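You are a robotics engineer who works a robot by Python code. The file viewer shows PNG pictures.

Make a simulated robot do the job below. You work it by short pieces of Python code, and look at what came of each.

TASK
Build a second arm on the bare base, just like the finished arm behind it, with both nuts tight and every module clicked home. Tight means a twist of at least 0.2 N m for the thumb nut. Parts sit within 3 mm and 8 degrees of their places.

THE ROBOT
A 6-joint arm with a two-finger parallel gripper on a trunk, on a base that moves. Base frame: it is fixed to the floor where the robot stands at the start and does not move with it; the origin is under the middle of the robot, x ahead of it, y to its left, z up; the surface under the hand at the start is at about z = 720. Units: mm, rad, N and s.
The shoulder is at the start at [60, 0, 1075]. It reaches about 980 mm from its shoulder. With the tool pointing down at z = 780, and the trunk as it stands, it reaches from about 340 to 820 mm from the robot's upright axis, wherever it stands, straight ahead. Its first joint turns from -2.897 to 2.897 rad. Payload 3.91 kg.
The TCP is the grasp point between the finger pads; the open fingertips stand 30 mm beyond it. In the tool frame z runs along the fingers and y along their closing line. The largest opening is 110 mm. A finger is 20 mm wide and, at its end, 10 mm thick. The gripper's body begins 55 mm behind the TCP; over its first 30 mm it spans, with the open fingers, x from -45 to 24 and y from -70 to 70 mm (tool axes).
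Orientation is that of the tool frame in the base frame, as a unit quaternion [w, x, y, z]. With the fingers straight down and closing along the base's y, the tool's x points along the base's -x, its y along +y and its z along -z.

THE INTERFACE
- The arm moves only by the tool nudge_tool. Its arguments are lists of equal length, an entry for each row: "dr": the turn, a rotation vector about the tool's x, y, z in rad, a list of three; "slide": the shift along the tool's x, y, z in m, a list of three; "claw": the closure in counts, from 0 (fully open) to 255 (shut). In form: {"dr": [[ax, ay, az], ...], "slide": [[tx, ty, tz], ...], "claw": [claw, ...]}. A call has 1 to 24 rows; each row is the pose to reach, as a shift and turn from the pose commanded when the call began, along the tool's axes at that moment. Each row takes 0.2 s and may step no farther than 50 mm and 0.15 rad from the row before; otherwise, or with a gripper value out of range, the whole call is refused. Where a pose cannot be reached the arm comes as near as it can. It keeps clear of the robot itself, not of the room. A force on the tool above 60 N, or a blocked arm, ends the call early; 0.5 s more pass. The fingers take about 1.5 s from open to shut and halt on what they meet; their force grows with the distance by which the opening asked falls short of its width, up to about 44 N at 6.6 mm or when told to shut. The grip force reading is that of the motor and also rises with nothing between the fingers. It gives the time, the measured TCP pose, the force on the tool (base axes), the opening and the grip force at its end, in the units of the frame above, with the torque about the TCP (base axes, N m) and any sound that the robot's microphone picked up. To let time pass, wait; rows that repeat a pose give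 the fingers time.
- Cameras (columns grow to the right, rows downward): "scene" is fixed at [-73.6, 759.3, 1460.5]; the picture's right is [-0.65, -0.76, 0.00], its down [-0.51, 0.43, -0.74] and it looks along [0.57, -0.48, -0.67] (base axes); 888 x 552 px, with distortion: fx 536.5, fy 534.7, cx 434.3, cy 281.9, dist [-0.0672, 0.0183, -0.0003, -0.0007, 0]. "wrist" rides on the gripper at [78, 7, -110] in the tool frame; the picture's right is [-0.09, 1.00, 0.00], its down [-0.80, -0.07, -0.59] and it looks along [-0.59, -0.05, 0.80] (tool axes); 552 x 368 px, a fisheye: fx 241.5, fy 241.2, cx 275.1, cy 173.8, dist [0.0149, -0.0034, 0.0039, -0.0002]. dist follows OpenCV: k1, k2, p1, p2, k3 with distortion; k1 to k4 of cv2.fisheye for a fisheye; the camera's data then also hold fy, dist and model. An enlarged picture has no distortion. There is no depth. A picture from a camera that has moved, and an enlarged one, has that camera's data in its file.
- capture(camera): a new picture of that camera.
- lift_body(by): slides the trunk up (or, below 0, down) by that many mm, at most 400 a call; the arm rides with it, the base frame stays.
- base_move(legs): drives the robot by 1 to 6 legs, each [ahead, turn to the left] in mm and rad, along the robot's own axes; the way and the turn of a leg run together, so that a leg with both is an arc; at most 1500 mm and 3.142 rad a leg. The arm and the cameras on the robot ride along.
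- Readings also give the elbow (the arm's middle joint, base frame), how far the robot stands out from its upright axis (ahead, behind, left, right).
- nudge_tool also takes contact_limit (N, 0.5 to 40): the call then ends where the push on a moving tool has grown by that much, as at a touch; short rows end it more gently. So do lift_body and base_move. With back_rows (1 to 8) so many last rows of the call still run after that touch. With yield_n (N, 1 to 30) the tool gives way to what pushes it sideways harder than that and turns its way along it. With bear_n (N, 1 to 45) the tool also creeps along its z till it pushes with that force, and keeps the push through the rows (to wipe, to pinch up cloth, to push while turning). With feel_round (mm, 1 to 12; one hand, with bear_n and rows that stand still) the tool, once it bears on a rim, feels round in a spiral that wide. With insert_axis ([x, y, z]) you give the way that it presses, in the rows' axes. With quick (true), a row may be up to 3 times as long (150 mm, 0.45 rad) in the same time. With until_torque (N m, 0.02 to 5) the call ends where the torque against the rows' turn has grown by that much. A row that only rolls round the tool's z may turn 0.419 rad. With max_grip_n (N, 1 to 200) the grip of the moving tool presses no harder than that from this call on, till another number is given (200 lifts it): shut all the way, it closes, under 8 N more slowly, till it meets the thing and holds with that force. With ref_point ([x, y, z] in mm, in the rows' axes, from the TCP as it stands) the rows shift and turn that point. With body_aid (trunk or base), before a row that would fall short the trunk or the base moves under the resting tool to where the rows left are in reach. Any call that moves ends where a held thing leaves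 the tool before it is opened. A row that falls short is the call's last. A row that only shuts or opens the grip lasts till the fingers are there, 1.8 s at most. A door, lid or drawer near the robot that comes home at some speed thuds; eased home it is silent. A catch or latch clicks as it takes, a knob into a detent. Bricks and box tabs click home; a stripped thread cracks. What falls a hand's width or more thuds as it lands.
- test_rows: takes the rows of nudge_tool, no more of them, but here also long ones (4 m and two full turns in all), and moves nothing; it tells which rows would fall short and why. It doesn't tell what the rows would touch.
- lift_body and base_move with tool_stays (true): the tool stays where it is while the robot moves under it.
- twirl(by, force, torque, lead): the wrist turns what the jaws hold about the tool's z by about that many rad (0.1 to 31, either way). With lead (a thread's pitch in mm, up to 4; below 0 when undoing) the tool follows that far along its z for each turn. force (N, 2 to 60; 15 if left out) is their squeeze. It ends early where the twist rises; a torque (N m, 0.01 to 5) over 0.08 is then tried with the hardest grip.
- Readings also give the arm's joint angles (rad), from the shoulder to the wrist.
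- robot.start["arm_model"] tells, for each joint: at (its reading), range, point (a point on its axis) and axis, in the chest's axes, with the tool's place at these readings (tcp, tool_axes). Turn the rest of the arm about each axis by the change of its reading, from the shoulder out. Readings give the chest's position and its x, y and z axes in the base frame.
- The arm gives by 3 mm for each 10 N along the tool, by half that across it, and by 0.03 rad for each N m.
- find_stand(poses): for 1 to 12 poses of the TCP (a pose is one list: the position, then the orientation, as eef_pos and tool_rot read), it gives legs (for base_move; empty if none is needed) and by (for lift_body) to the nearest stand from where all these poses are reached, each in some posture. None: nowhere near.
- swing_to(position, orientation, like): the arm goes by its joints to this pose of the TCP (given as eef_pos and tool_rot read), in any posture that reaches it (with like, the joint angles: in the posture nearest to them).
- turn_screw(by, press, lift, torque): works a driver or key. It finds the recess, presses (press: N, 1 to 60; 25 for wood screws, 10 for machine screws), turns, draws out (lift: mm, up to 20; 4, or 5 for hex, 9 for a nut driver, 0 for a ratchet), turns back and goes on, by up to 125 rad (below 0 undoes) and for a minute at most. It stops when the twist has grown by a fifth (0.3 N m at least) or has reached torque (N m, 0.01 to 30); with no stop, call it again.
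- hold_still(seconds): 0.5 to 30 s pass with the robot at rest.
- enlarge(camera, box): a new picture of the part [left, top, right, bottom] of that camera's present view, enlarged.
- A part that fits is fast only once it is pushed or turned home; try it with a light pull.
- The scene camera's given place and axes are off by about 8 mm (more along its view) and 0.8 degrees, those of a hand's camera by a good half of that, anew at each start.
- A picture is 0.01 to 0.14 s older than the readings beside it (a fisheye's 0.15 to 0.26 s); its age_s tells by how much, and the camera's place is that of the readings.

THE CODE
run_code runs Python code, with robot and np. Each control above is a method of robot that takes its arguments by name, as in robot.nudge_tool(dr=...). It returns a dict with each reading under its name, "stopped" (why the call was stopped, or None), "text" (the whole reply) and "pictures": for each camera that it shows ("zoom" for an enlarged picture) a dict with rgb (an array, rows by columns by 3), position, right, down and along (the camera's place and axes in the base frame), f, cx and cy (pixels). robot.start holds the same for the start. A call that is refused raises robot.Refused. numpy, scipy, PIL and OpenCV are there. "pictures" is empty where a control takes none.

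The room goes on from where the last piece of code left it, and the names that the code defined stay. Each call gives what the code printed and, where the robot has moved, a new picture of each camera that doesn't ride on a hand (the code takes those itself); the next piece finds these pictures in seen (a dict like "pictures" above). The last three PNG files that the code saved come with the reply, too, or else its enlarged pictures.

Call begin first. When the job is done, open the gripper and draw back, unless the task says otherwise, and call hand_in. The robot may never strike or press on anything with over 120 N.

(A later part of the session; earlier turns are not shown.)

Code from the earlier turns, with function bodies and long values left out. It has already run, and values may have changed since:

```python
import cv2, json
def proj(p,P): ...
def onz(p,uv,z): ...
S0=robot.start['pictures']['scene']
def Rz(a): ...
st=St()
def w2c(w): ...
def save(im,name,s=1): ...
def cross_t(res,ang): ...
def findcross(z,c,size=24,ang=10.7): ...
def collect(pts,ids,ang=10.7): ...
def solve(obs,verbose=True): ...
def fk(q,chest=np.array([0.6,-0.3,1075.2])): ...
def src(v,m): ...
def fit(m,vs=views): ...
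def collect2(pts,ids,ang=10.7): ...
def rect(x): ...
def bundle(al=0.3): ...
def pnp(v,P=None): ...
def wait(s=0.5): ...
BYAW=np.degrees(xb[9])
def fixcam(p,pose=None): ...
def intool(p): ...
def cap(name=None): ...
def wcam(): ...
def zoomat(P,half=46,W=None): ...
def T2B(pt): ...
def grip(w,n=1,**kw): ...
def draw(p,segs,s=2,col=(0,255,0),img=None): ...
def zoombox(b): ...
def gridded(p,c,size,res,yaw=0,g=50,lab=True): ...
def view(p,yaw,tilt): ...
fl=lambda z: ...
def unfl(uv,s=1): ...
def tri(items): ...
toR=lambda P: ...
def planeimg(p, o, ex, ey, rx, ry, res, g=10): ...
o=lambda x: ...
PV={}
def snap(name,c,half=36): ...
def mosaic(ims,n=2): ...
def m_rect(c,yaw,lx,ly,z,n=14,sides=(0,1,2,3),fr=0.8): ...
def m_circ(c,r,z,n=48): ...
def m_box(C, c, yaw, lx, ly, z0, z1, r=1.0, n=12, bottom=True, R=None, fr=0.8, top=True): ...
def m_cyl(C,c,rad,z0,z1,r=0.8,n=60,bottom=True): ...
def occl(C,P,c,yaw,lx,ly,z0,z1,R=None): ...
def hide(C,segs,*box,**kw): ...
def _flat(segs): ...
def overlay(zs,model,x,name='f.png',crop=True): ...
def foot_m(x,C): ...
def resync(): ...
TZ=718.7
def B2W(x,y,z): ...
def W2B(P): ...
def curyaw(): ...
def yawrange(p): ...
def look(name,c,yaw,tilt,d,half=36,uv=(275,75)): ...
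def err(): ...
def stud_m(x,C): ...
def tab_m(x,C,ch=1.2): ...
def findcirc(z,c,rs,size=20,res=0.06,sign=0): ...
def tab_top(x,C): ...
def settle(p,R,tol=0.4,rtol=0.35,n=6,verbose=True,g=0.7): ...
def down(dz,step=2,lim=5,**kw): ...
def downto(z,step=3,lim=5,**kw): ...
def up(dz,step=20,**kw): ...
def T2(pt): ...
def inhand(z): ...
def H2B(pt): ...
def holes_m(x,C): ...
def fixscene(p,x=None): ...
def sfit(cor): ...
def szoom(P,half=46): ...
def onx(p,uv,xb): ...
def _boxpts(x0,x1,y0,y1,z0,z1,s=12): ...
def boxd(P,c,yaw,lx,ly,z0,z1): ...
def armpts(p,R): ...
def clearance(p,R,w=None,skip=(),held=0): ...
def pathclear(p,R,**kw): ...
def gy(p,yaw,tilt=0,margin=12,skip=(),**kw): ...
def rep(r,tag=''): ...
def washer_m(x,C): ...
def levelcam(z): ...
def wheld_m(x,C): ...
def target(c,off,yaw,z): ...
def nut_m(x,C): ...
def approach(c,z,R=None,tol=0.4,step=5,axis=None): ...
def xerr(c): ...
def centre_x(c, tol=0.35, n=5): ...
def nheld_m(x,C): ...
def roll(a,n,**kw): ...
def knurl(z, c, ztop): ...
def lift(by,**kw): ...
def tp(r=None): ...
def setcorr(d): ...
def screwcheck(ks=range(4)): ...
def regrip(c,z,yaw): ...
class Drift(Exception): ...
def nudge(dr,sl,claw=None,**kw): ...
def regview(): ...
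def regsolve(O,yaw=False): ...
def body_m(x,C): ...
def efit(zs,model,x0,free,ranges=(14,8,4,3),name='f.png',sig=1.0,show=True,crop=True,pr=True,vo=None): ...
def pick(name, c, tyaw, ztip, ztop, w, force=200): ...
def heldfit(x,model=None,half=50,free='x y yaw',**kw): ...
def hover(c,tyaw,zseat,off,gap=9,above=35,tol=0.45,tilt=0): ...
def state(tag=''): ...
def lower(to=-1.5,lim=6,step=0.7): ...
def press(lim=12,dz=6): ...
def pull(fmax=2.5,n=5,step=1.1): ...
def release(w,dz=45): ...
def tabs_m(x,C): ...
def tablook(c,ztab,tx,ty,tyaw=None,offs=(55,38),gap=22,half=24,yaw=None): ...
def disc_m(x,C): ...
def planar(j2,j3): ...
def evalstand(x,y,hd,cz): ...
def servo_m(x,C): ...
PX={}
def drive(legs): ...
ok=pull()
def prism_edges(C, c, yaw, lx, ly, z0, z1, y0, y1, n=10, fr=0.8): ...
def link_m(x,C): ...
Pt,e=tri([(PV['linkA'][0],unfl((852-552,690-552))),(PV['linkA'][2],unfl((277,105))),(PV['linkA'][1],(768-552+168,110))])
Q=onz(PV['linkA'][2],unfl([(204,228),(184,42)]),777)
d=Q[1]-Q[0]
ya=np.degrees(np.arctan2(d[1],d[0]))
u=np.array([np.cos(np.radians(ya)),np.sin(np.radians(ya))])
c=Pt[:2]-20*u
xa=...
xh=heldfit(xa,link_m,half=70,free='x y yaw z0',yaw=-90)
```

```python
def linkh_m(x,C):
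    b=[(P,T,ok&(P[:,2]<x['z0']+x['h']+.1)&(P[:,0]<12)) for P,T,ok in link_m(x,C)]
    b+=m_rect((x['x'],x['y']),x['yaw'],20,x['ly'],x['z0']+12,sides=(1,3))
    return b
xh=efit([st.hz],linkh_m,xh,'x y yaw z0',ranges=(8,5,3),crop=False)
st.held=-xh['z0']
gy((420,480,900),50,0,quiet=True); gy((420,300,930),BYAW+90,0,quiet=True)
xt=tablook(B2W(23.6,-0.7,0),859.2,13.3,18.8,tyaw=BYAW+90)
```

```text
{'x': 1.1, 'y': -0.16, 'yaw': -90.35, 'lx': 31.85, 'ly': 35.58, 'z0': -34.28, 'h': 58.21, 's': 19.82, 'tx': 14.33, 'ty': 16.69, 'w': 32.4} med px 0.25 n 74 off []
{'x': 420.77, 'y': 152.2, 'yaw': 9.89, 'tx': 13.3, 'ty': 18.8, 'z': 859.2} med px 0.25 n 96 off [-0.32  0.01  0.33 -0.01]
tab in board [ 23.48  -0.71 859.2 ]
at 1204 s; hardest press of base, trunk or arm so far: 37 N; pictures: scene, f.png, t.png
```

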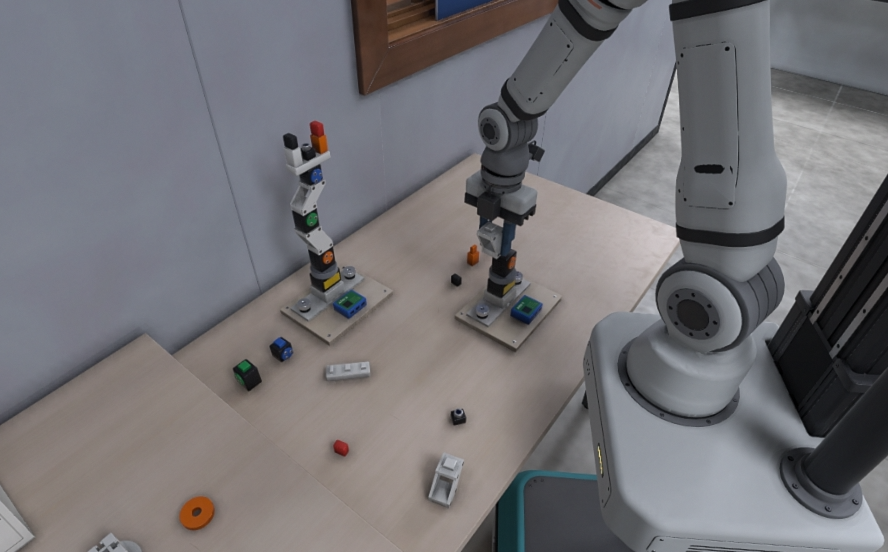

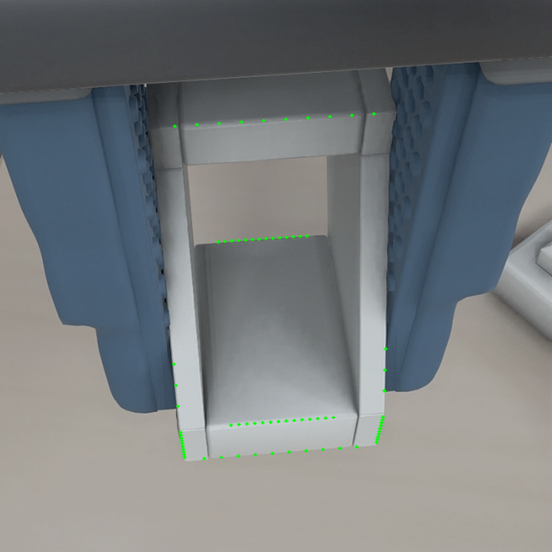

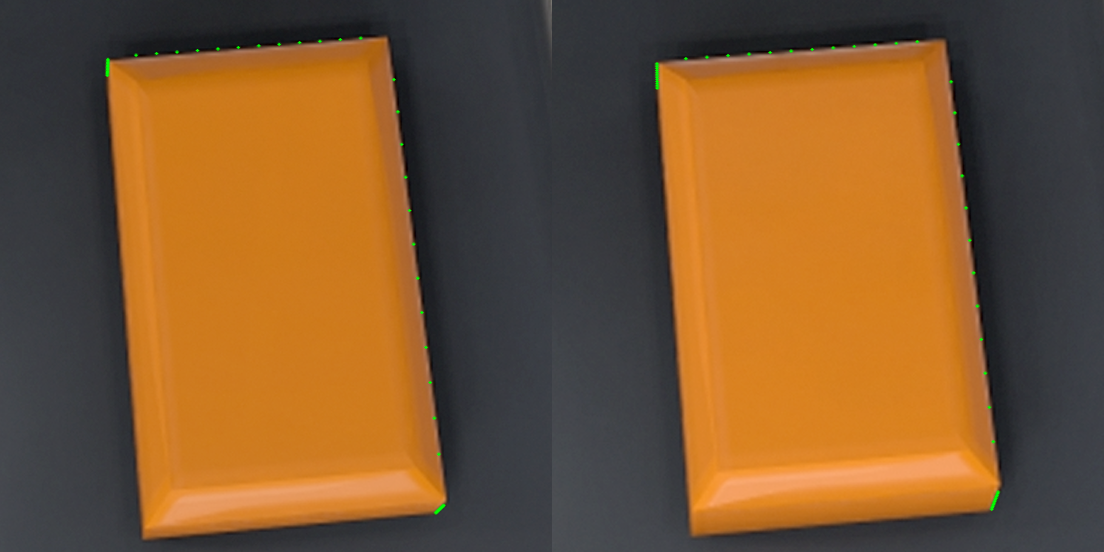

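```python
hover((xt['x'],xt['y']),100.25,851.8,(1.0,-0.1),gap=10,above=15)
lower()
save(szoom(B2W(23,5,865),36)['rgb'],'a.png')
```

```text
settled 4 [-0.31 -0.08  0.87] [-0.06  0.21 -0.05]
goto t1216 p [420.94 151.41 886.43] yaw 100.25 z [0.15 0.12] F [0.3, -0.4, 0.2] T [0.0, 0.04, -0.01] w 31.4 g 44.1 stop stopped in row 18: the force on the tool changed by as much as was asked; the commanded po heard: snap
lower off(board axes) [0.06 0.29 0.39] dyaw 0.00 F [0.45, -0.75, 0.92] w 31.4
at 1216 s; hardest press of base, trunk or arm so far: 37 N; pictures: scene, a.png
```

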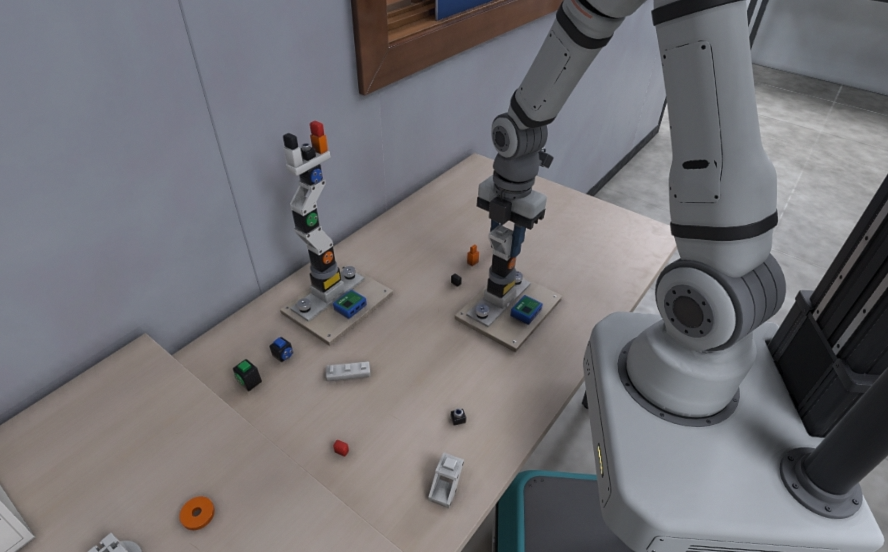

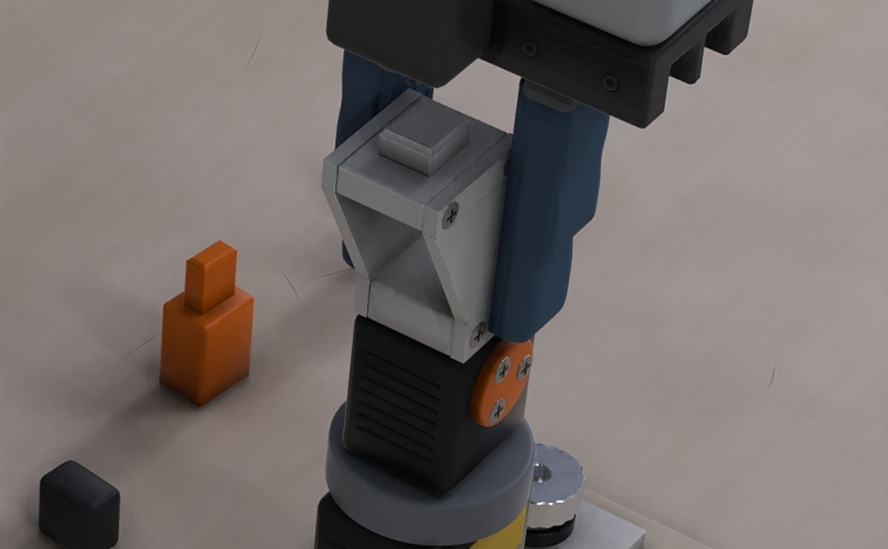

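```python
ok=pull(); print('held fast:',ok); assert ok
release(44,95); st.tower=918
gy((420,330,980),10,0,quiet=True); gy((470,520,900),-60,0,quiet=True)
c=np.array([PX['green']['x']+0.8,PX['green']['y']-1.5])
gy((c[0]-5,c[1]-20,850),-80.7,0,step=25,claw=w2c(44),quiet=True); wait(0.6)
z=snap('green',np.r_[c,742],40)
x2=efit(PV['green'],servo_m,dict(PX['green'],x=c[0]-.4,y=c[1]+.7),'x y yaw lx ly h tx ty th',ranges=(16,12,8,5,3),name='a.png')
xg=efit([z],servo_m,dict(x2,x=c[0],y=c[1]),'x y yaw',ranges=(12,8,5,3),show=False)
pick('green',(xg['x'],xg['y']),xg['yaw'],TZ+11,767,44)
xh=heldfit(xg,servo_m,half=55,free='x y yaw z0',z0=TZ-st.gz+1)
```

```text
pull off(board axes) [0.65 0.55 0.83] dyaw 0.05 F [1.98, -2.47, -2.21] w 31.4
pull off(board axes) [-0.12  0.75  0.26] dyaw -0.01 F [2.65, -2.32, -8.31] w 31.4
held fast: True
released t1220 p [420.53 151.54 885.7 ] yaw 100.25 z [0.04 0.13] F [0.5, 0.1, 0.1] T [0.02, 0.01, 0.02] w 44.4 g 0.1 stop  mean force: [0.23, 0.04, 0.03]
{'x': 569.19, 'y': 625.27, 'yaw': -80.83, 'lx': 29.4, 'ly': 33.5, 'z0': 718.7, 'h': 39.33, 'r': 2.4, 'tx': 15.65, 'ty': 16.1, 'th': 7.3} med px 0.21 n 341 off [ 0.42 -1.    0.17  1.21 -0.45  0.79]
{'x': 569.63, 'y': 624.47, 'yaw': -80.99, 'lx': 29.4, 'ly': 33.5, 'z0': 718.7, 'h': 39.33, 'r': 2.4, 'tx': 15.65, 'ty': 16.1, 'th': 7.3} med px 0.24 n 120 off []
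clear at grip (np.float64(41.10546090597381), 'table2')
centred 1 [0.22 0.54]
grip t1242 p [569.19 624.69 758.05] yaw -80.87 z [-0.28 -0.34] F [0.4, -0.1, 0.9] T [-0.01, -0.01, 0.0] w 32.7 g 43.7 stop  mean force: [-0.14, -0.4, 0.44]
 t1243 p [569.27 624.56 757.91] yaw -80.95 z [-0.26 -0.38] F [-0.6, 0.3, 0.4] T [0.02, -0.04, -0.04] w 33.2 g 43.8 stop  mean force: [-0.47, -0.21, 0.75]
lifted t1246 p [571.08 624.48 812.32] yaw -80.99 z [-0.29 -0.35] F [0.1, -0.1, -0.7] T [-0.03, -0.01, 0.03] w 33.2 g 44.4 stop  mean force: [0.06, -0.09, -0.45]
{'x': -0.02, 'y': 0.03, 'yaw': -0.62, 'lx': 29.4, 'ly': 33.5, 'z0': -37.98, 'h': 39.33, 'r': 2.4, 'tx': 15.65, 'ty': 16.1, 'th': 7.3, 'w': 34.2} med px 0.25 n 75 off []
at 1246 s; hardest press of base, trunk or arm so far: 37 N; pictures: scene, a.png, f.png
```

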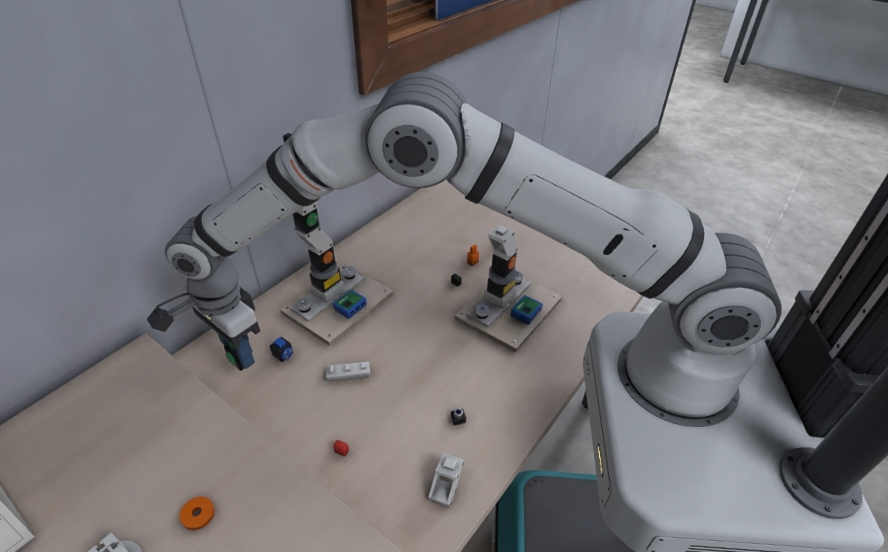

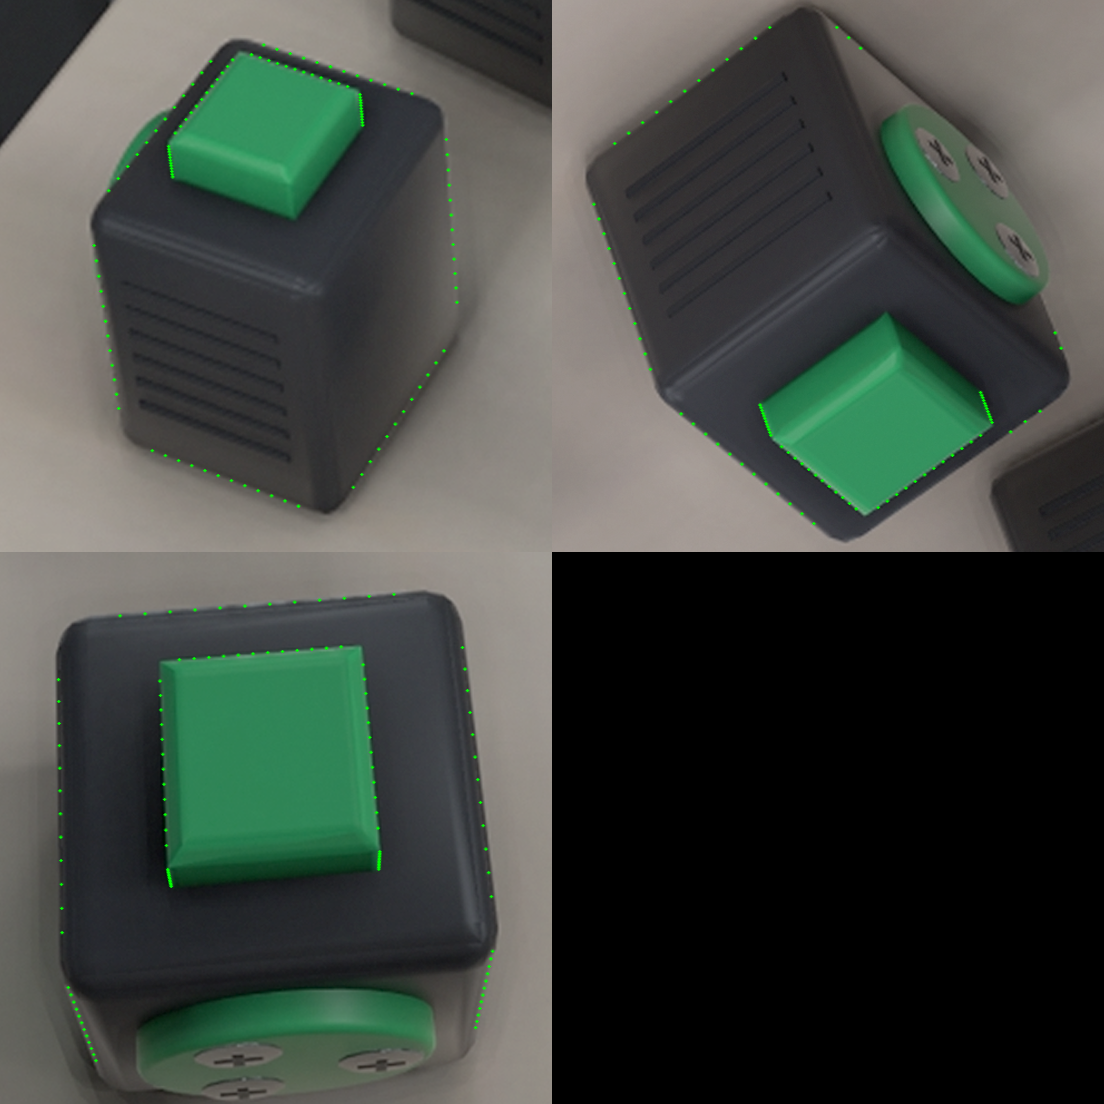

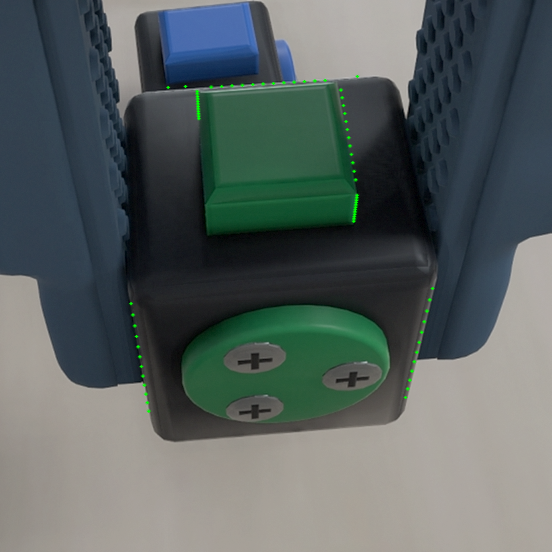

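```python
st.held=38.4
gy((530,600,870),-81,0,step=20,quiet=True,margin=8)
gy((440,470,950),-40,0,quiet=True)
gy((430,300,990),0,0,quiet=True)
xt=tablook(B2W(23.6,19.1,0),917.2,14.3,17.3)
hover((xt['x']-0.2,xt['y']),10.3,910.0,(0.1,0.03),gap=10,above=15)
lower()
save(szoom(B2W(23,15,915),36)['rgb'],'a.png')
```

```text
{'x': 417.39, 'y': 171.94, 'yaw': 10.25, 'tx': 14.3, 'ty': 17.3, 'z': 917.2} med px 0.25 n 107 off [-0.06 -0.1   0.06  0.1 ]
tab in board [ 23.9   19.31 917.2 ]
settled 1 [-0.05 -0.41  0.05] [ 0.05 -0.27 -0.06]
goto t1264 p [416.86 172.9  948.94] yaw 10.35 z [-0.01  0.23] F [1.3, 3.5, 0.2] T [0.19, -0.15, -0.01] w 33.2 g 44.3 stop stopped in row 18: the force on the tool changed by as much as was asked; the commanded po heard: snap
lower off(board axes) [-0.19  0.96  0.55] dyaw 0.09 F [0.37, 4.63, 0.23] w 33.2
at 1265 s; hardest press of base, trunk or arm so far: 37 N; pictures: scene, t.png, a.png
```

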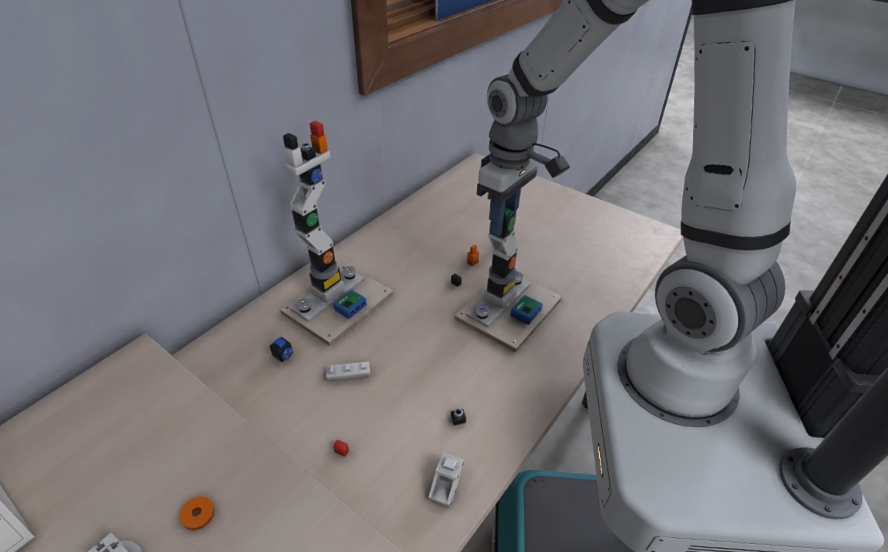

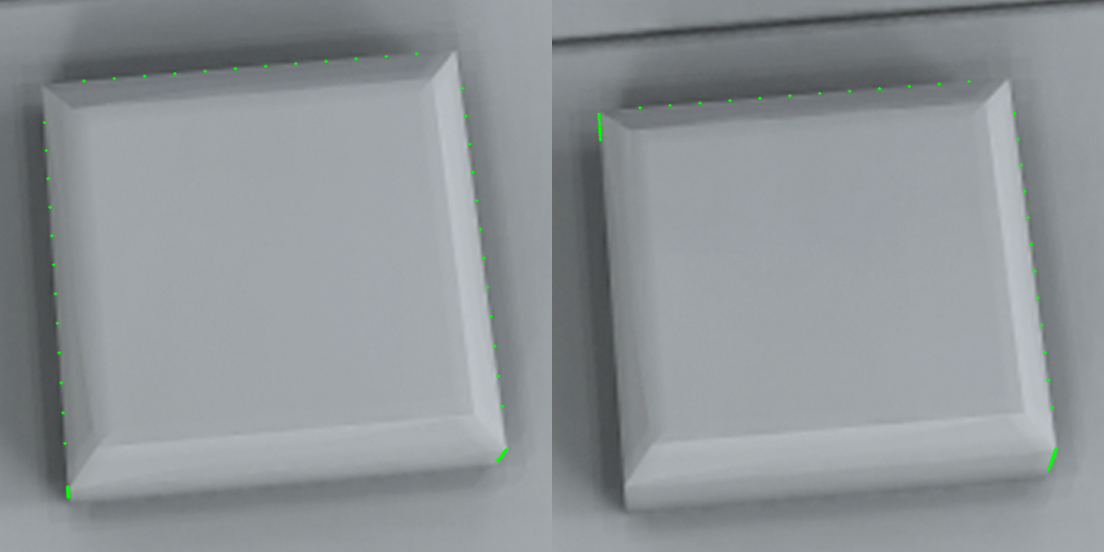

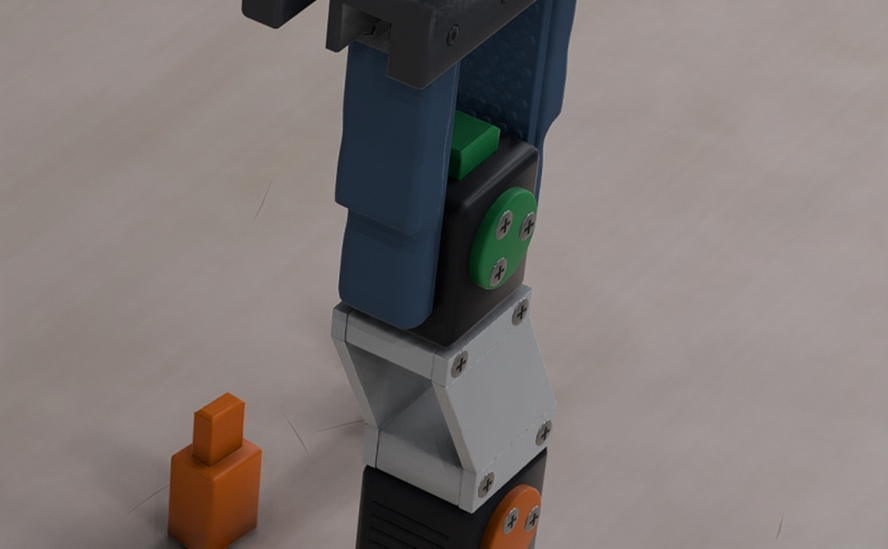

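```python
ok=pull(); print('held fast:',ok); assert ok
release(44,80); st.tower=958
gy((440,330,1030),20,0,quiet=True)
drive([[-70,0]]); rep(st.last)
O=[]
for p,y in[((400,160,1030),BYAW),((380,160,1030),BYAW+60),((380,140,1030),BYAW-60),((390,150,1020),BYAW+130)]:
    gy(p,y,0,quiet=True); wait(0.6); O+=regview()
regsolve(O,yaw=False); print(st.corr,np.degrees(st.cyaw))
```

```text
pull off(board axes) [0.77 1.25 1.03] dyaw 0.02 F [-0.45, 4.03, -2.35] w 33.2
pull off(board axes) [0.3  0.95 1.16] dyaw 0.05 F [1.26, 2.24, -5.32] w 33.2
held fast: True
released t1268 p [416.2  172.52 948.47] yaw 10.44 z [-0.01  0.18] F [-0.3, 0.4, 0.4] T [0.03, -0.02, -0.03] w 43.8 g 0.0 stop  mean force: [-0.02, -0.19, -0.04]
None ['robot x, y, heading: [-49.2, 114.5, 0.755]', 'chest position: [-47.7, 112.8, 1043.5]', 'chest axes: [[0.7303, 0.6831, -0.0004], [-0.6831, 0.7303, 0.0], [0.0003, 0.0003, 1.0]]', 'hardest press of base, trunk or arm so far: 37 N', 'stops so far: 1']
 t1275 p [ 389.64  281.18 1028.14] yaw 19.80 z [-0.21 -0.4 ] F [-0.8, 0.3, -1.1] T [-0.01, 0.02, -0.01] w 43.8 g 0.1 stop  mean force: [-0.03, 0.2, -0.05]
reg [-0.01 -0.93  0.71] 3.3482502235375567e-07 rms 0.19257253292014773 14
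[0.5  0.48 0.56] -0.05048843348530198
at 1293 s; hardest press of base, trunk or arm so far: 37 N; pictures: scene, 1768_zoom.png, 1769_zoom.png, 1770_zoom.png
```

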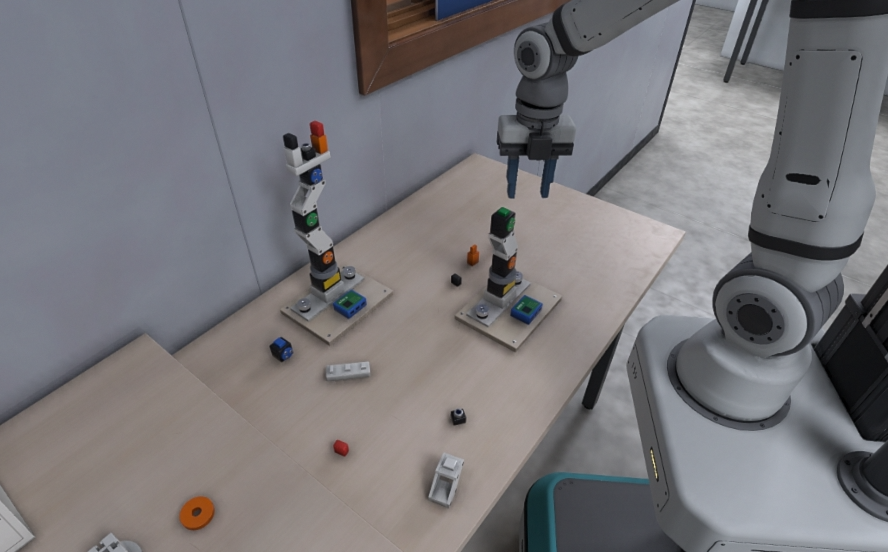

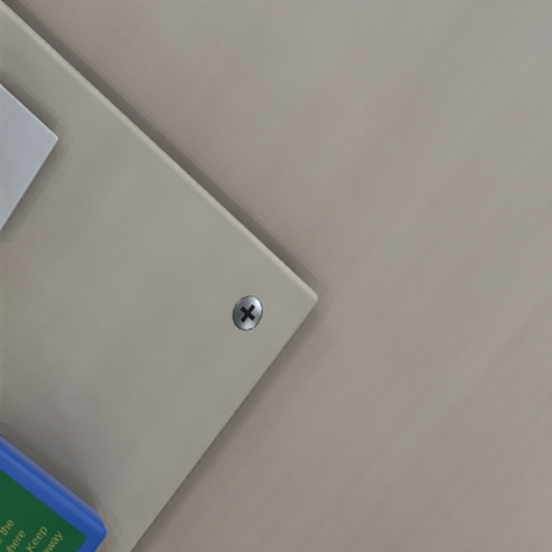

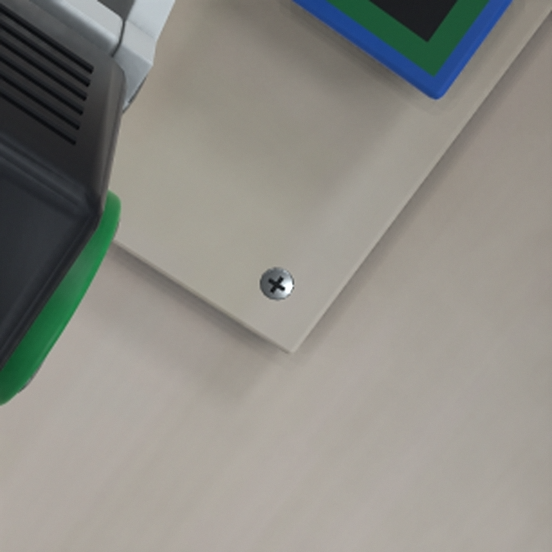

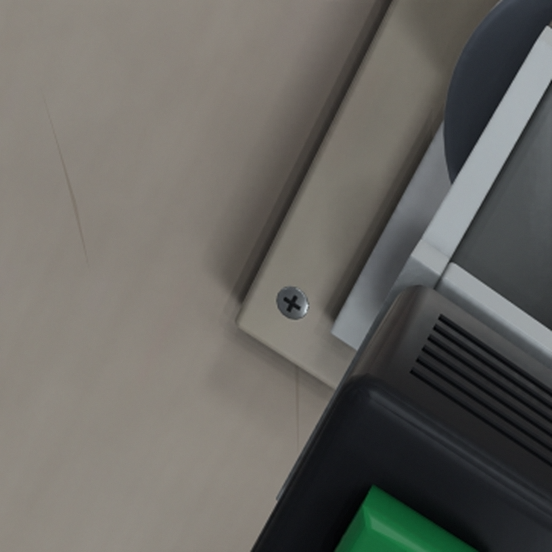

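```python
gy((330,380,1000),60,0,quiet=True)
look('linkB',(193,497,745),40,-8,270,42)
look('linkB',(193,497,745),-66,0,250,45)
PV['linkB'].append(szoom((193,497,745),26))
save(mosaic([fl(PV['linkB'][0]),fl(PV['linkB'][1]),PV['linkB'][2]['rgb'][:,168:720]]),'a.png'); print(st.last['joint angles'])
```

```text
Traceback (most recent call last):
  File "code99", line 6, in <module>
    save(mosaic([fl(PV['linkB'][0]),fl(PV['linkB'][1]),PV['linkB'][2]['rgb'][:,168:720]]),'a.png'); print(st.last['joint angles'])
         ~~~~~~^^^^^^^^^^^^^^^^^^^^^^^^^^^^^^^^^^^^^^^^^^^^^^^^^^^^^^^^^^^^^^^^^^^^^^^^^^
  File "code21", line 13, in mosaic
    return np.vstack([np.hstack(ims[i:i+n]) for i in range(0,len(ims),n)])
                      ~~~~~~~~~^^^^^^^^^^^^
ValueError: all the input array dimensions except for the concatenation axis must match exactly, but along dimension 0, the array at index 0 has size 549 and the array at index 1 has size 552
at 1304 s; hardest press of base, trunk or arm so far: 37 N; pictures: scene, 1777_zoom.png, 1781_zoom.png, 1782_zoom.png
```

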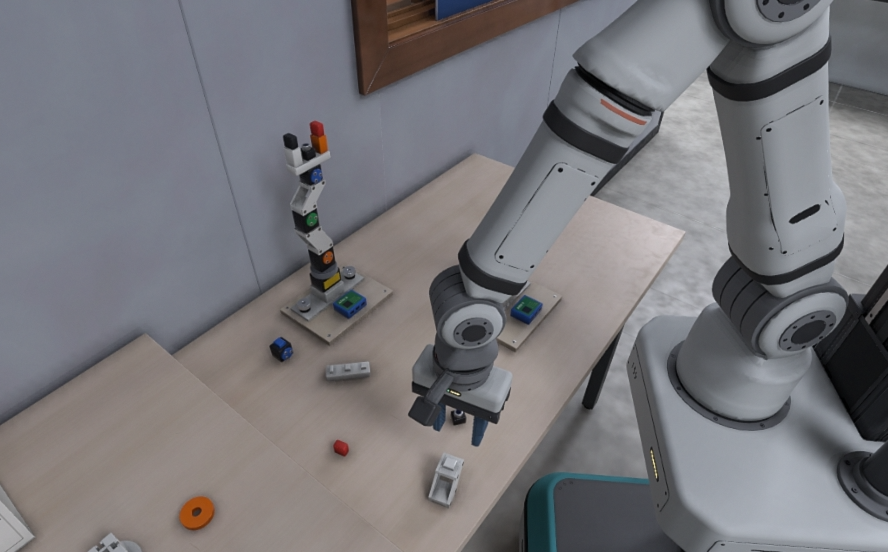

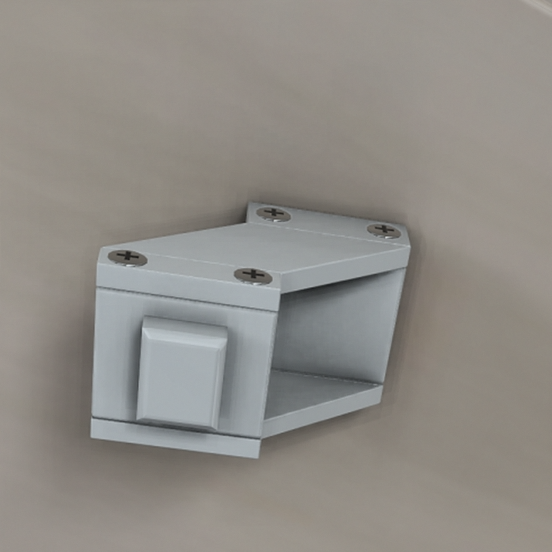

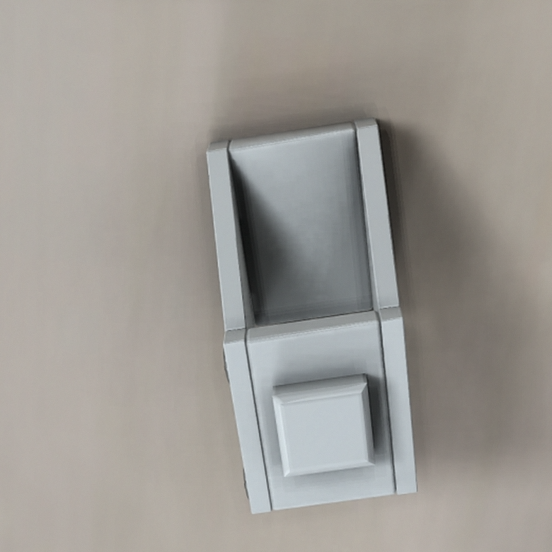

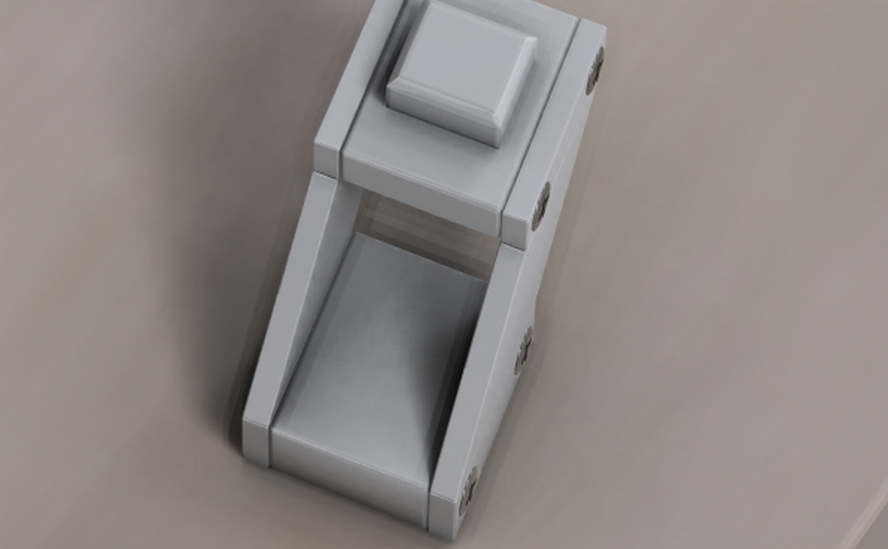

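```python
def mosaic(ims,n=2):
    ims=list(ims); h=max(i.shape[0] for i in ims); w=max(i.shape[1] for i in ims)
    ims=[np.pad(i,((0,h-i.shape[0]),(0,w-i.shape[1]),(0,0))) for i in ims]
    while len(ims)%n: ims.append(np.zeros_like(ims[0]))
    return np.vstack([np.hstack(ims[i:i+n]) for i in range(0,len(ims),n)])
L=PV['linkB']
Pt,e=tri([(L[0],(180,383)),(L[1],(323,433)),(L[2],(462,58))]); print(Pt,e)
Q=onz(L[1],[(402,316),(416,492)],Pt[2]-7); d=Q[1]-Q[0]; ya=np.degrees(np.arctan2(d[1],d[0])); print(ya)
u=np.array([np.cos(np.radians(ya)),np.sin(np.radians(ya))]); c=Pt[:2]-25.7*u
xb_=efit(L,link_m,dict(x=c[0],y=c[1],yaw=ya+90,lx=31,ly=31.5,z0=TZ,h=44,s=-25.7,tx=16.5,ty=15),'x y yaw lx ly h s tx ty',ranges=(16,10,6,4,3))
```

```text
[205.59 484.23 771.19] 1.0782127025966888
-63.371560172547994
{'x': 194.84, 'y': 507.65, 'yaw': 26.79, 'lx': 31.97, 'ly': 31.97, 'z0': 718.7, 'h': 43.27, 's': -26.04, 'tx': 16.84, 'ty': 14.86} med px 0.24 n 482 off [-0.26 -0.36  0.08  0.06  1.03  1.7 ]
at 1304 s; hardest press of base, trunk or arm so far: 37 N; pictures: f.png
```

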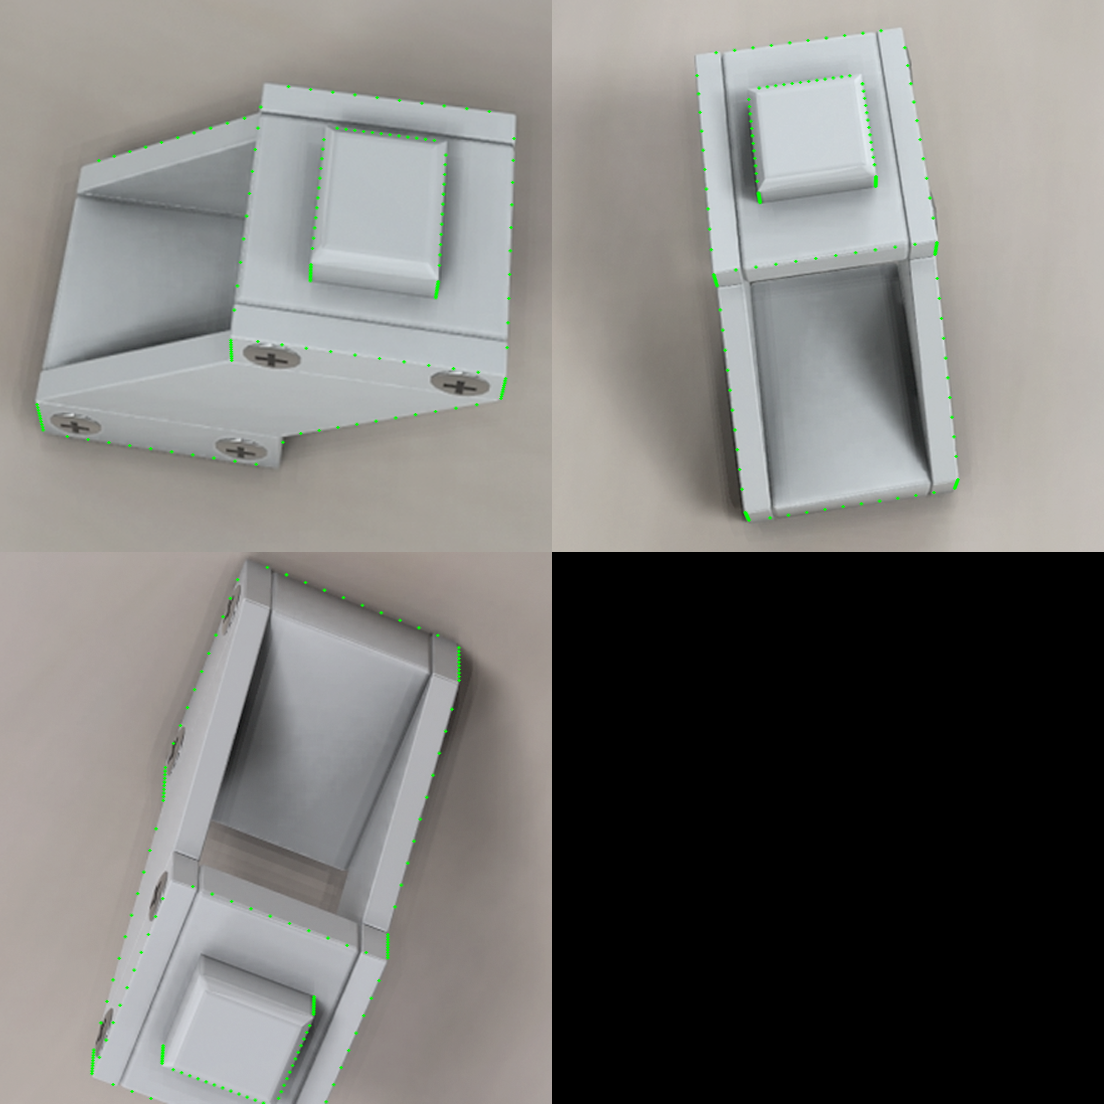

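```python
u=Rz(np.radians(xb_['yaw']-90))[:2,0]; c=np.array([xb_['x'],xb_['y']])+1.5*u
pick('linkB',c,xb_['yaw']-90,TZ+3.5,771,44); print(st.last['joint angles'])
xh=heldfit(xb_,linkh_m,half=65,free='x y yaw z0',yaw=90,x=-1.5) if False else None
z=levelcam(zoomat(H2B((0,0,TZ-st.gz+22)),65)); st.hz=z
def linkh_m(x,C):
    b=[(P,T,ok&(P[:,2]<x['z0']+x['h']+.1)&(P[:,0]<x['x']+abs(x['s'])-x['ly']/2+3)) for P,T,ok in link_m(x,C)]
    b+=m_rect((x['x'],x['y']),x['yaw'],20,x['ly'],x['z0']+12,sides=(1,3))
    return b
xh=efit([z],linkh_m,dict(xb_,x=-1.2,y=0,yaw=90,z0=TZ-st.gz+0.5,w=32.4),'x y yaw z0',ranges=(14,8,5,3),crop=False)
```

```text
clear at grip (np.float64(46.56678714729361), 'table2')
centred 1 [-0.06  0.24]
grip t1314 p [195.83 507.11 752.62] yaw -63.41 z [0.06 0.18] F [0.5, -0.1, -0.4] T [-0.02, 0.01, -0.01] w 31.2 g 44.4 stop  mean force: [-0.13, -0.06, -0.09]
 t1315 p [195.82 507.04 752.65] yaw -63.30 z [0.06 0.19] F [0.6, -1.0, -0.1] T [0.01, -0.02, 0.04] w 31.2 g 44.1 stop  mean force: [0.11, -0.06, -0.17]
lifted t1318 p [195.9  505.64 806.72] yaw -63.52 z [0.05 0.19] F [-0.2, 1.1, -0.2] T [-0.03, 0.02, 0.0] w 31.2 g 44.0 stop  mean force: [0.21, 0.09, -0.35]
[-0.302, 0.595, 0.0, 2.238, 0.003, 0.305, 2.159]
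{'x': -0.64, 'y': 0.25, 'yaw': 90.16, 'lx': 31.97, 'ly': 31.97, 'z0': -33.82, 'h': 43.27, 's': -26.04, 'tx': 16.84, 'ty': 14.86, 'w': 32.4} med px 0.47 n 69 off []
at 1318 s; hardest press of base, trunk or arm so far: 37 N; pictures: scene, f.png
```

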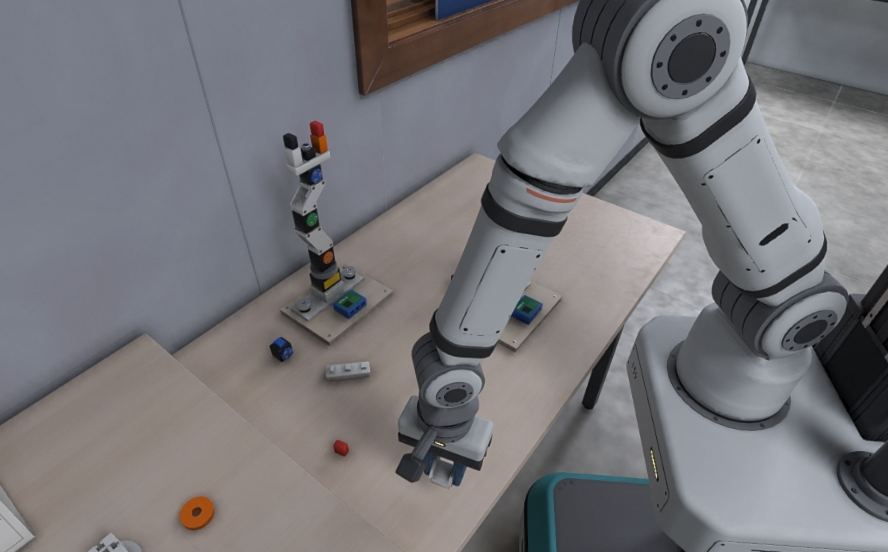

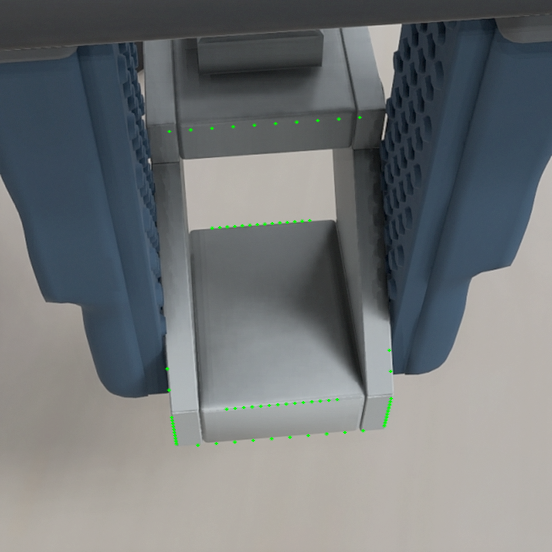

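```python
xh=efit([z],linkh_m,dict(xh,h=44.0,z0=-33.3,x=-0.9),'x y yaw z0 h',ranges=(8,5,3),crop=False)
st.held=-xh['z0']
gy((260,450,920),-65,0,quiet=True); gy((370,320,1030),BYAW-90,0,quiet=True)
xt=tablook(B2W(23.7,19.5,0),957.2,15.7,16.1,tyaw=BYAW-90)
hover((xt['x'],xt['y']),10.3-90,950.0,(xh['x'],0.1),gap=10,above=15)
lower()
save(szoom(B2W(23,10,960),36)['rgb'],'a.png')
```

```text
{'x': -0.59, 'y': 0.21, 'yaw': 90.03, 'lx': 31.97, 'ly': 31.97, 'z0': -33.92, 'h': 44.39, 's': -26.04, 'tx': 16.84, 'ty': 14.86, 'w': 32.4} med px 0.43 n 72 off []
{'x': 417.11, 'y': 171.88, 'yaw': 10.3, 'tx': 15.7, 'ty': 16.1, 'z': 957.2} med px 0.23 n 96 off [ 0.16 -0.32 -0.16  0.32]
tab in board [ 23.61  19.3  957.2 ]
settled 0 [-0.12  0.12  0.8 ] [ 0.01 -0.21 -0.24]
goto t1334 p [418.29 170.75 983.56] yaw -79.54 z [0.08 0.08] F [-0.1, 1.0, 2.5] T [0.03, -0.06, 0.0] w 31.2 g 43.7 stop  heard: snap
lower off(board axes) [ 0.21  0.14 -0.99] dyaw 0.28 F [0.44, 0.97, 3.48] w 31.2
at 1335 s; hardest press of base, trunk or arm so far: 37 N; pictures: scene, f.png, t.png, a.png
```

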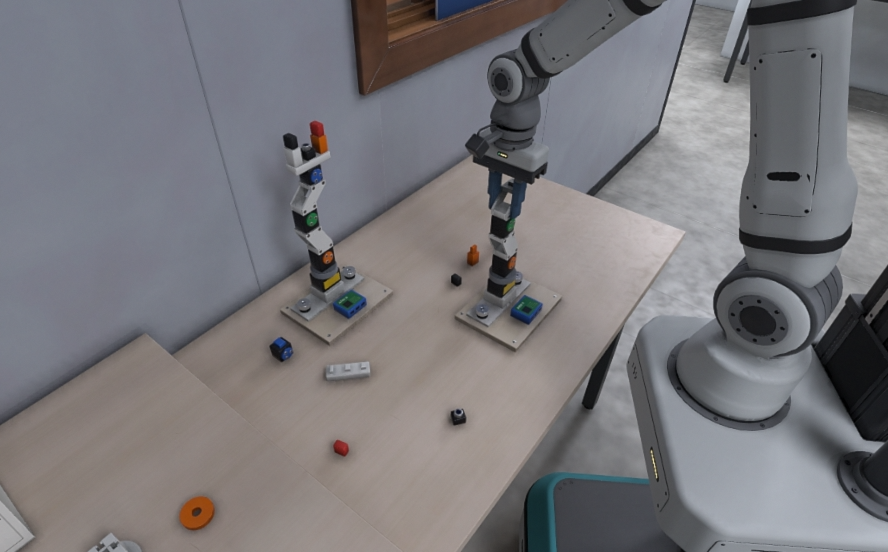

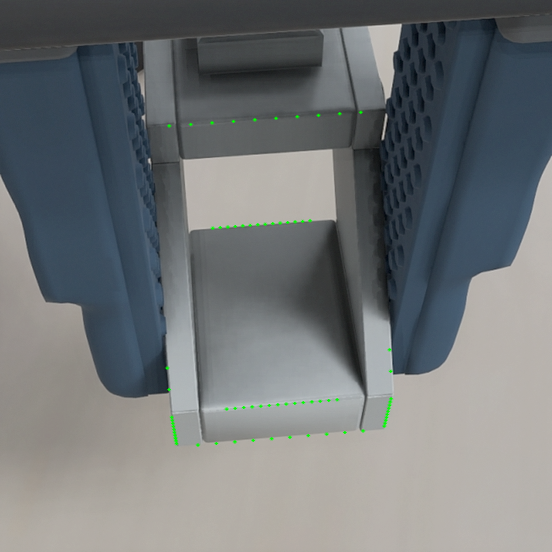

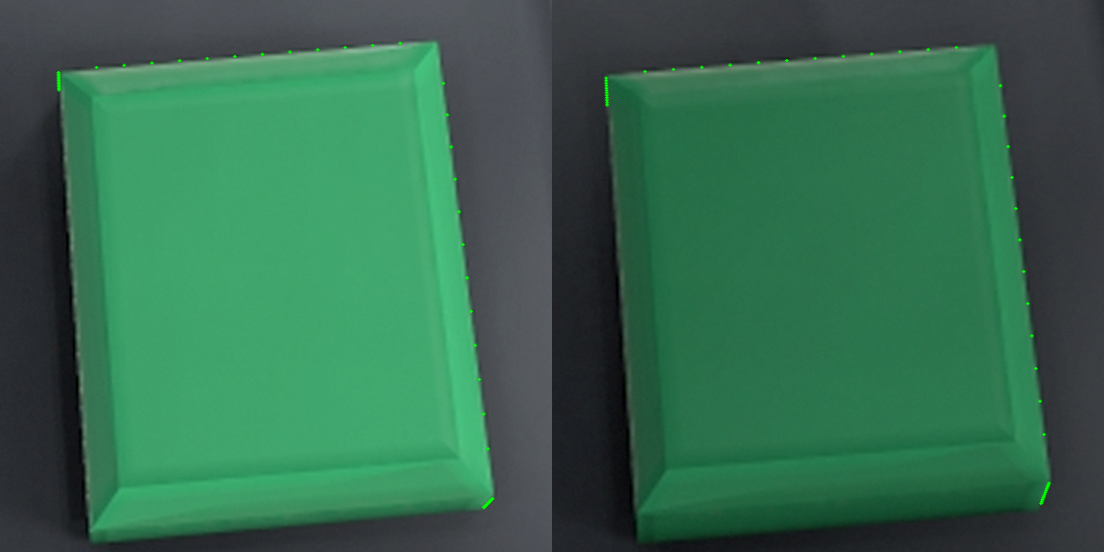

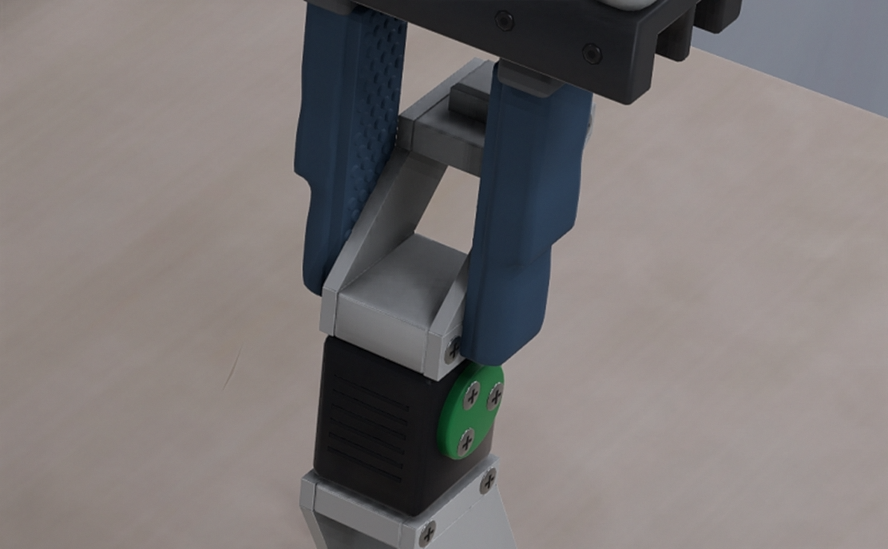

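```python
ok=pull(); print('held fast:',ok); assert ok
release(44,80); st.tower=1002
gy((400,330,1060),-30,0,quiet=True); gy((450,500,920),12.45,0,quiet=True,claw=w2c(42))
c=np.array([PX['blue']['x']+0.5,PX['blue']['y']-1.3])
gy((c[0]+10,c[1]+8,830),12.45,0,step=25,quiet=True); wait(0.6)
z=snap('blue',np.r_[c,738],40)
x2=efit(PV['blue'],servo_m,dict(PX['blue'],x=c[0]-.2,y=c[1]+.7),'x y yaw lx ly h tx ty th',ranges=(16,12,8,5,3),name='a.png')
xg=efit([z],servo_m,dict(x2,x=c[0],y=c[1]),'x y yaw',ranges=(12,8,5,3),show=False)
pick('blue',(xg['x'],xg['y']),xg['yaw'],TZ+6,757,40)
xh=heldfit(xg,servo_m,half=55,free='x y yaw z0',z0=TZ-st.gz+1)
```

```text
pull off(board axes) [ 0.71 -0.23 -0.49] dyaw 0.24 F [0.37, 0.08, 0.43] w 31.2
pull off(board axes) [ 0.9  -0.27 -0.54] dyaw 0.24 F [0.09, -0.44, -1.95] w 31.2
pull off(board axes) [ 0.38 -0.58 -0.61] dyaw 0.24 F [-0.34, -0.99, -8.38] w 31.2
held fast: True
released t1339 p [417.87 171.1  983.24] yaw -79.54 z [-0.21  0.08] F [-0.7, -0.2, 1.3] T [-0.02, 0.02, 0.0] w 44.3 g 0.0 stop  mean force: [-0.38, 0.26, -0.02]
{'x': 586.67, 'y': 549.2, 'yaw': 12.52, 'lx': 27.12, 'ly': 29.47, 'z0': 718.7, 'h': 29.81, 'r': 2.4, 'tx': 17.9, 'ty': 14.05, 'th': 7.26} med px 0.23 n 301 off [ 0.26 -1.31  0.13  0.67 -0.29  1.19]
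{'x': 586.95, 'y': 548.03, 'yaw': 12.95, 'lx': 27.12, 'ly': 29.47, 'z0': 718.7, 'h': 29.81, 'r': 2.4, 'tx': 17.9, 'ty': 14.05, 'th': 7.26} med px 0.44 n 101 off []
clear at grip (np.float64(33.259361230567194), 'refbase')
centred 0 [0.28 1.07]
grip t1358 p [587.33 547.2  755.88] yaw 12.96 z [-0.18 -0.12] F [0.0, -0.3, -0.5] T [0.01, -0.03, 0.0] w 28.6 g 44.3 stop  mean force: [-0.21, -0.13, 0.05]
 t1359 p [587.33 547.2  755.88] yaw 12.96 z [-0.18 -0.12] F [0.5, 0.3, 0.5] T [-0.03, 0.02, 0.01] w 28.6 g 44.0 stop  mean force: [0.14, -0.34, 0.15]
lifted t1362 p [587.39 547.24 809.81] yaw 12.96 z [-0.08 -0.06] F [0.5, -0.1, 0.1] T [-0.02, 0.0, 0.01] w 28.6 g 43.5 stop  mean force: [-0.08, -0.11, -0.51]
{'x': -1.02, 'y': 0.17, 'yaw': -0.25, 'lx': 27.12, 'ly': 29.47, 'z0': -34.6, 'h': 29.81, 'r': 2.4, 'tx': 17.9, 'ty': 14.05, 'th': 7.26, 'w': 29.6} med px 0.26 n 67 off []
at 1362 s; hardest press of base, trunk or arm so far: 37 N; pictures: scene, a.png, f.png
```

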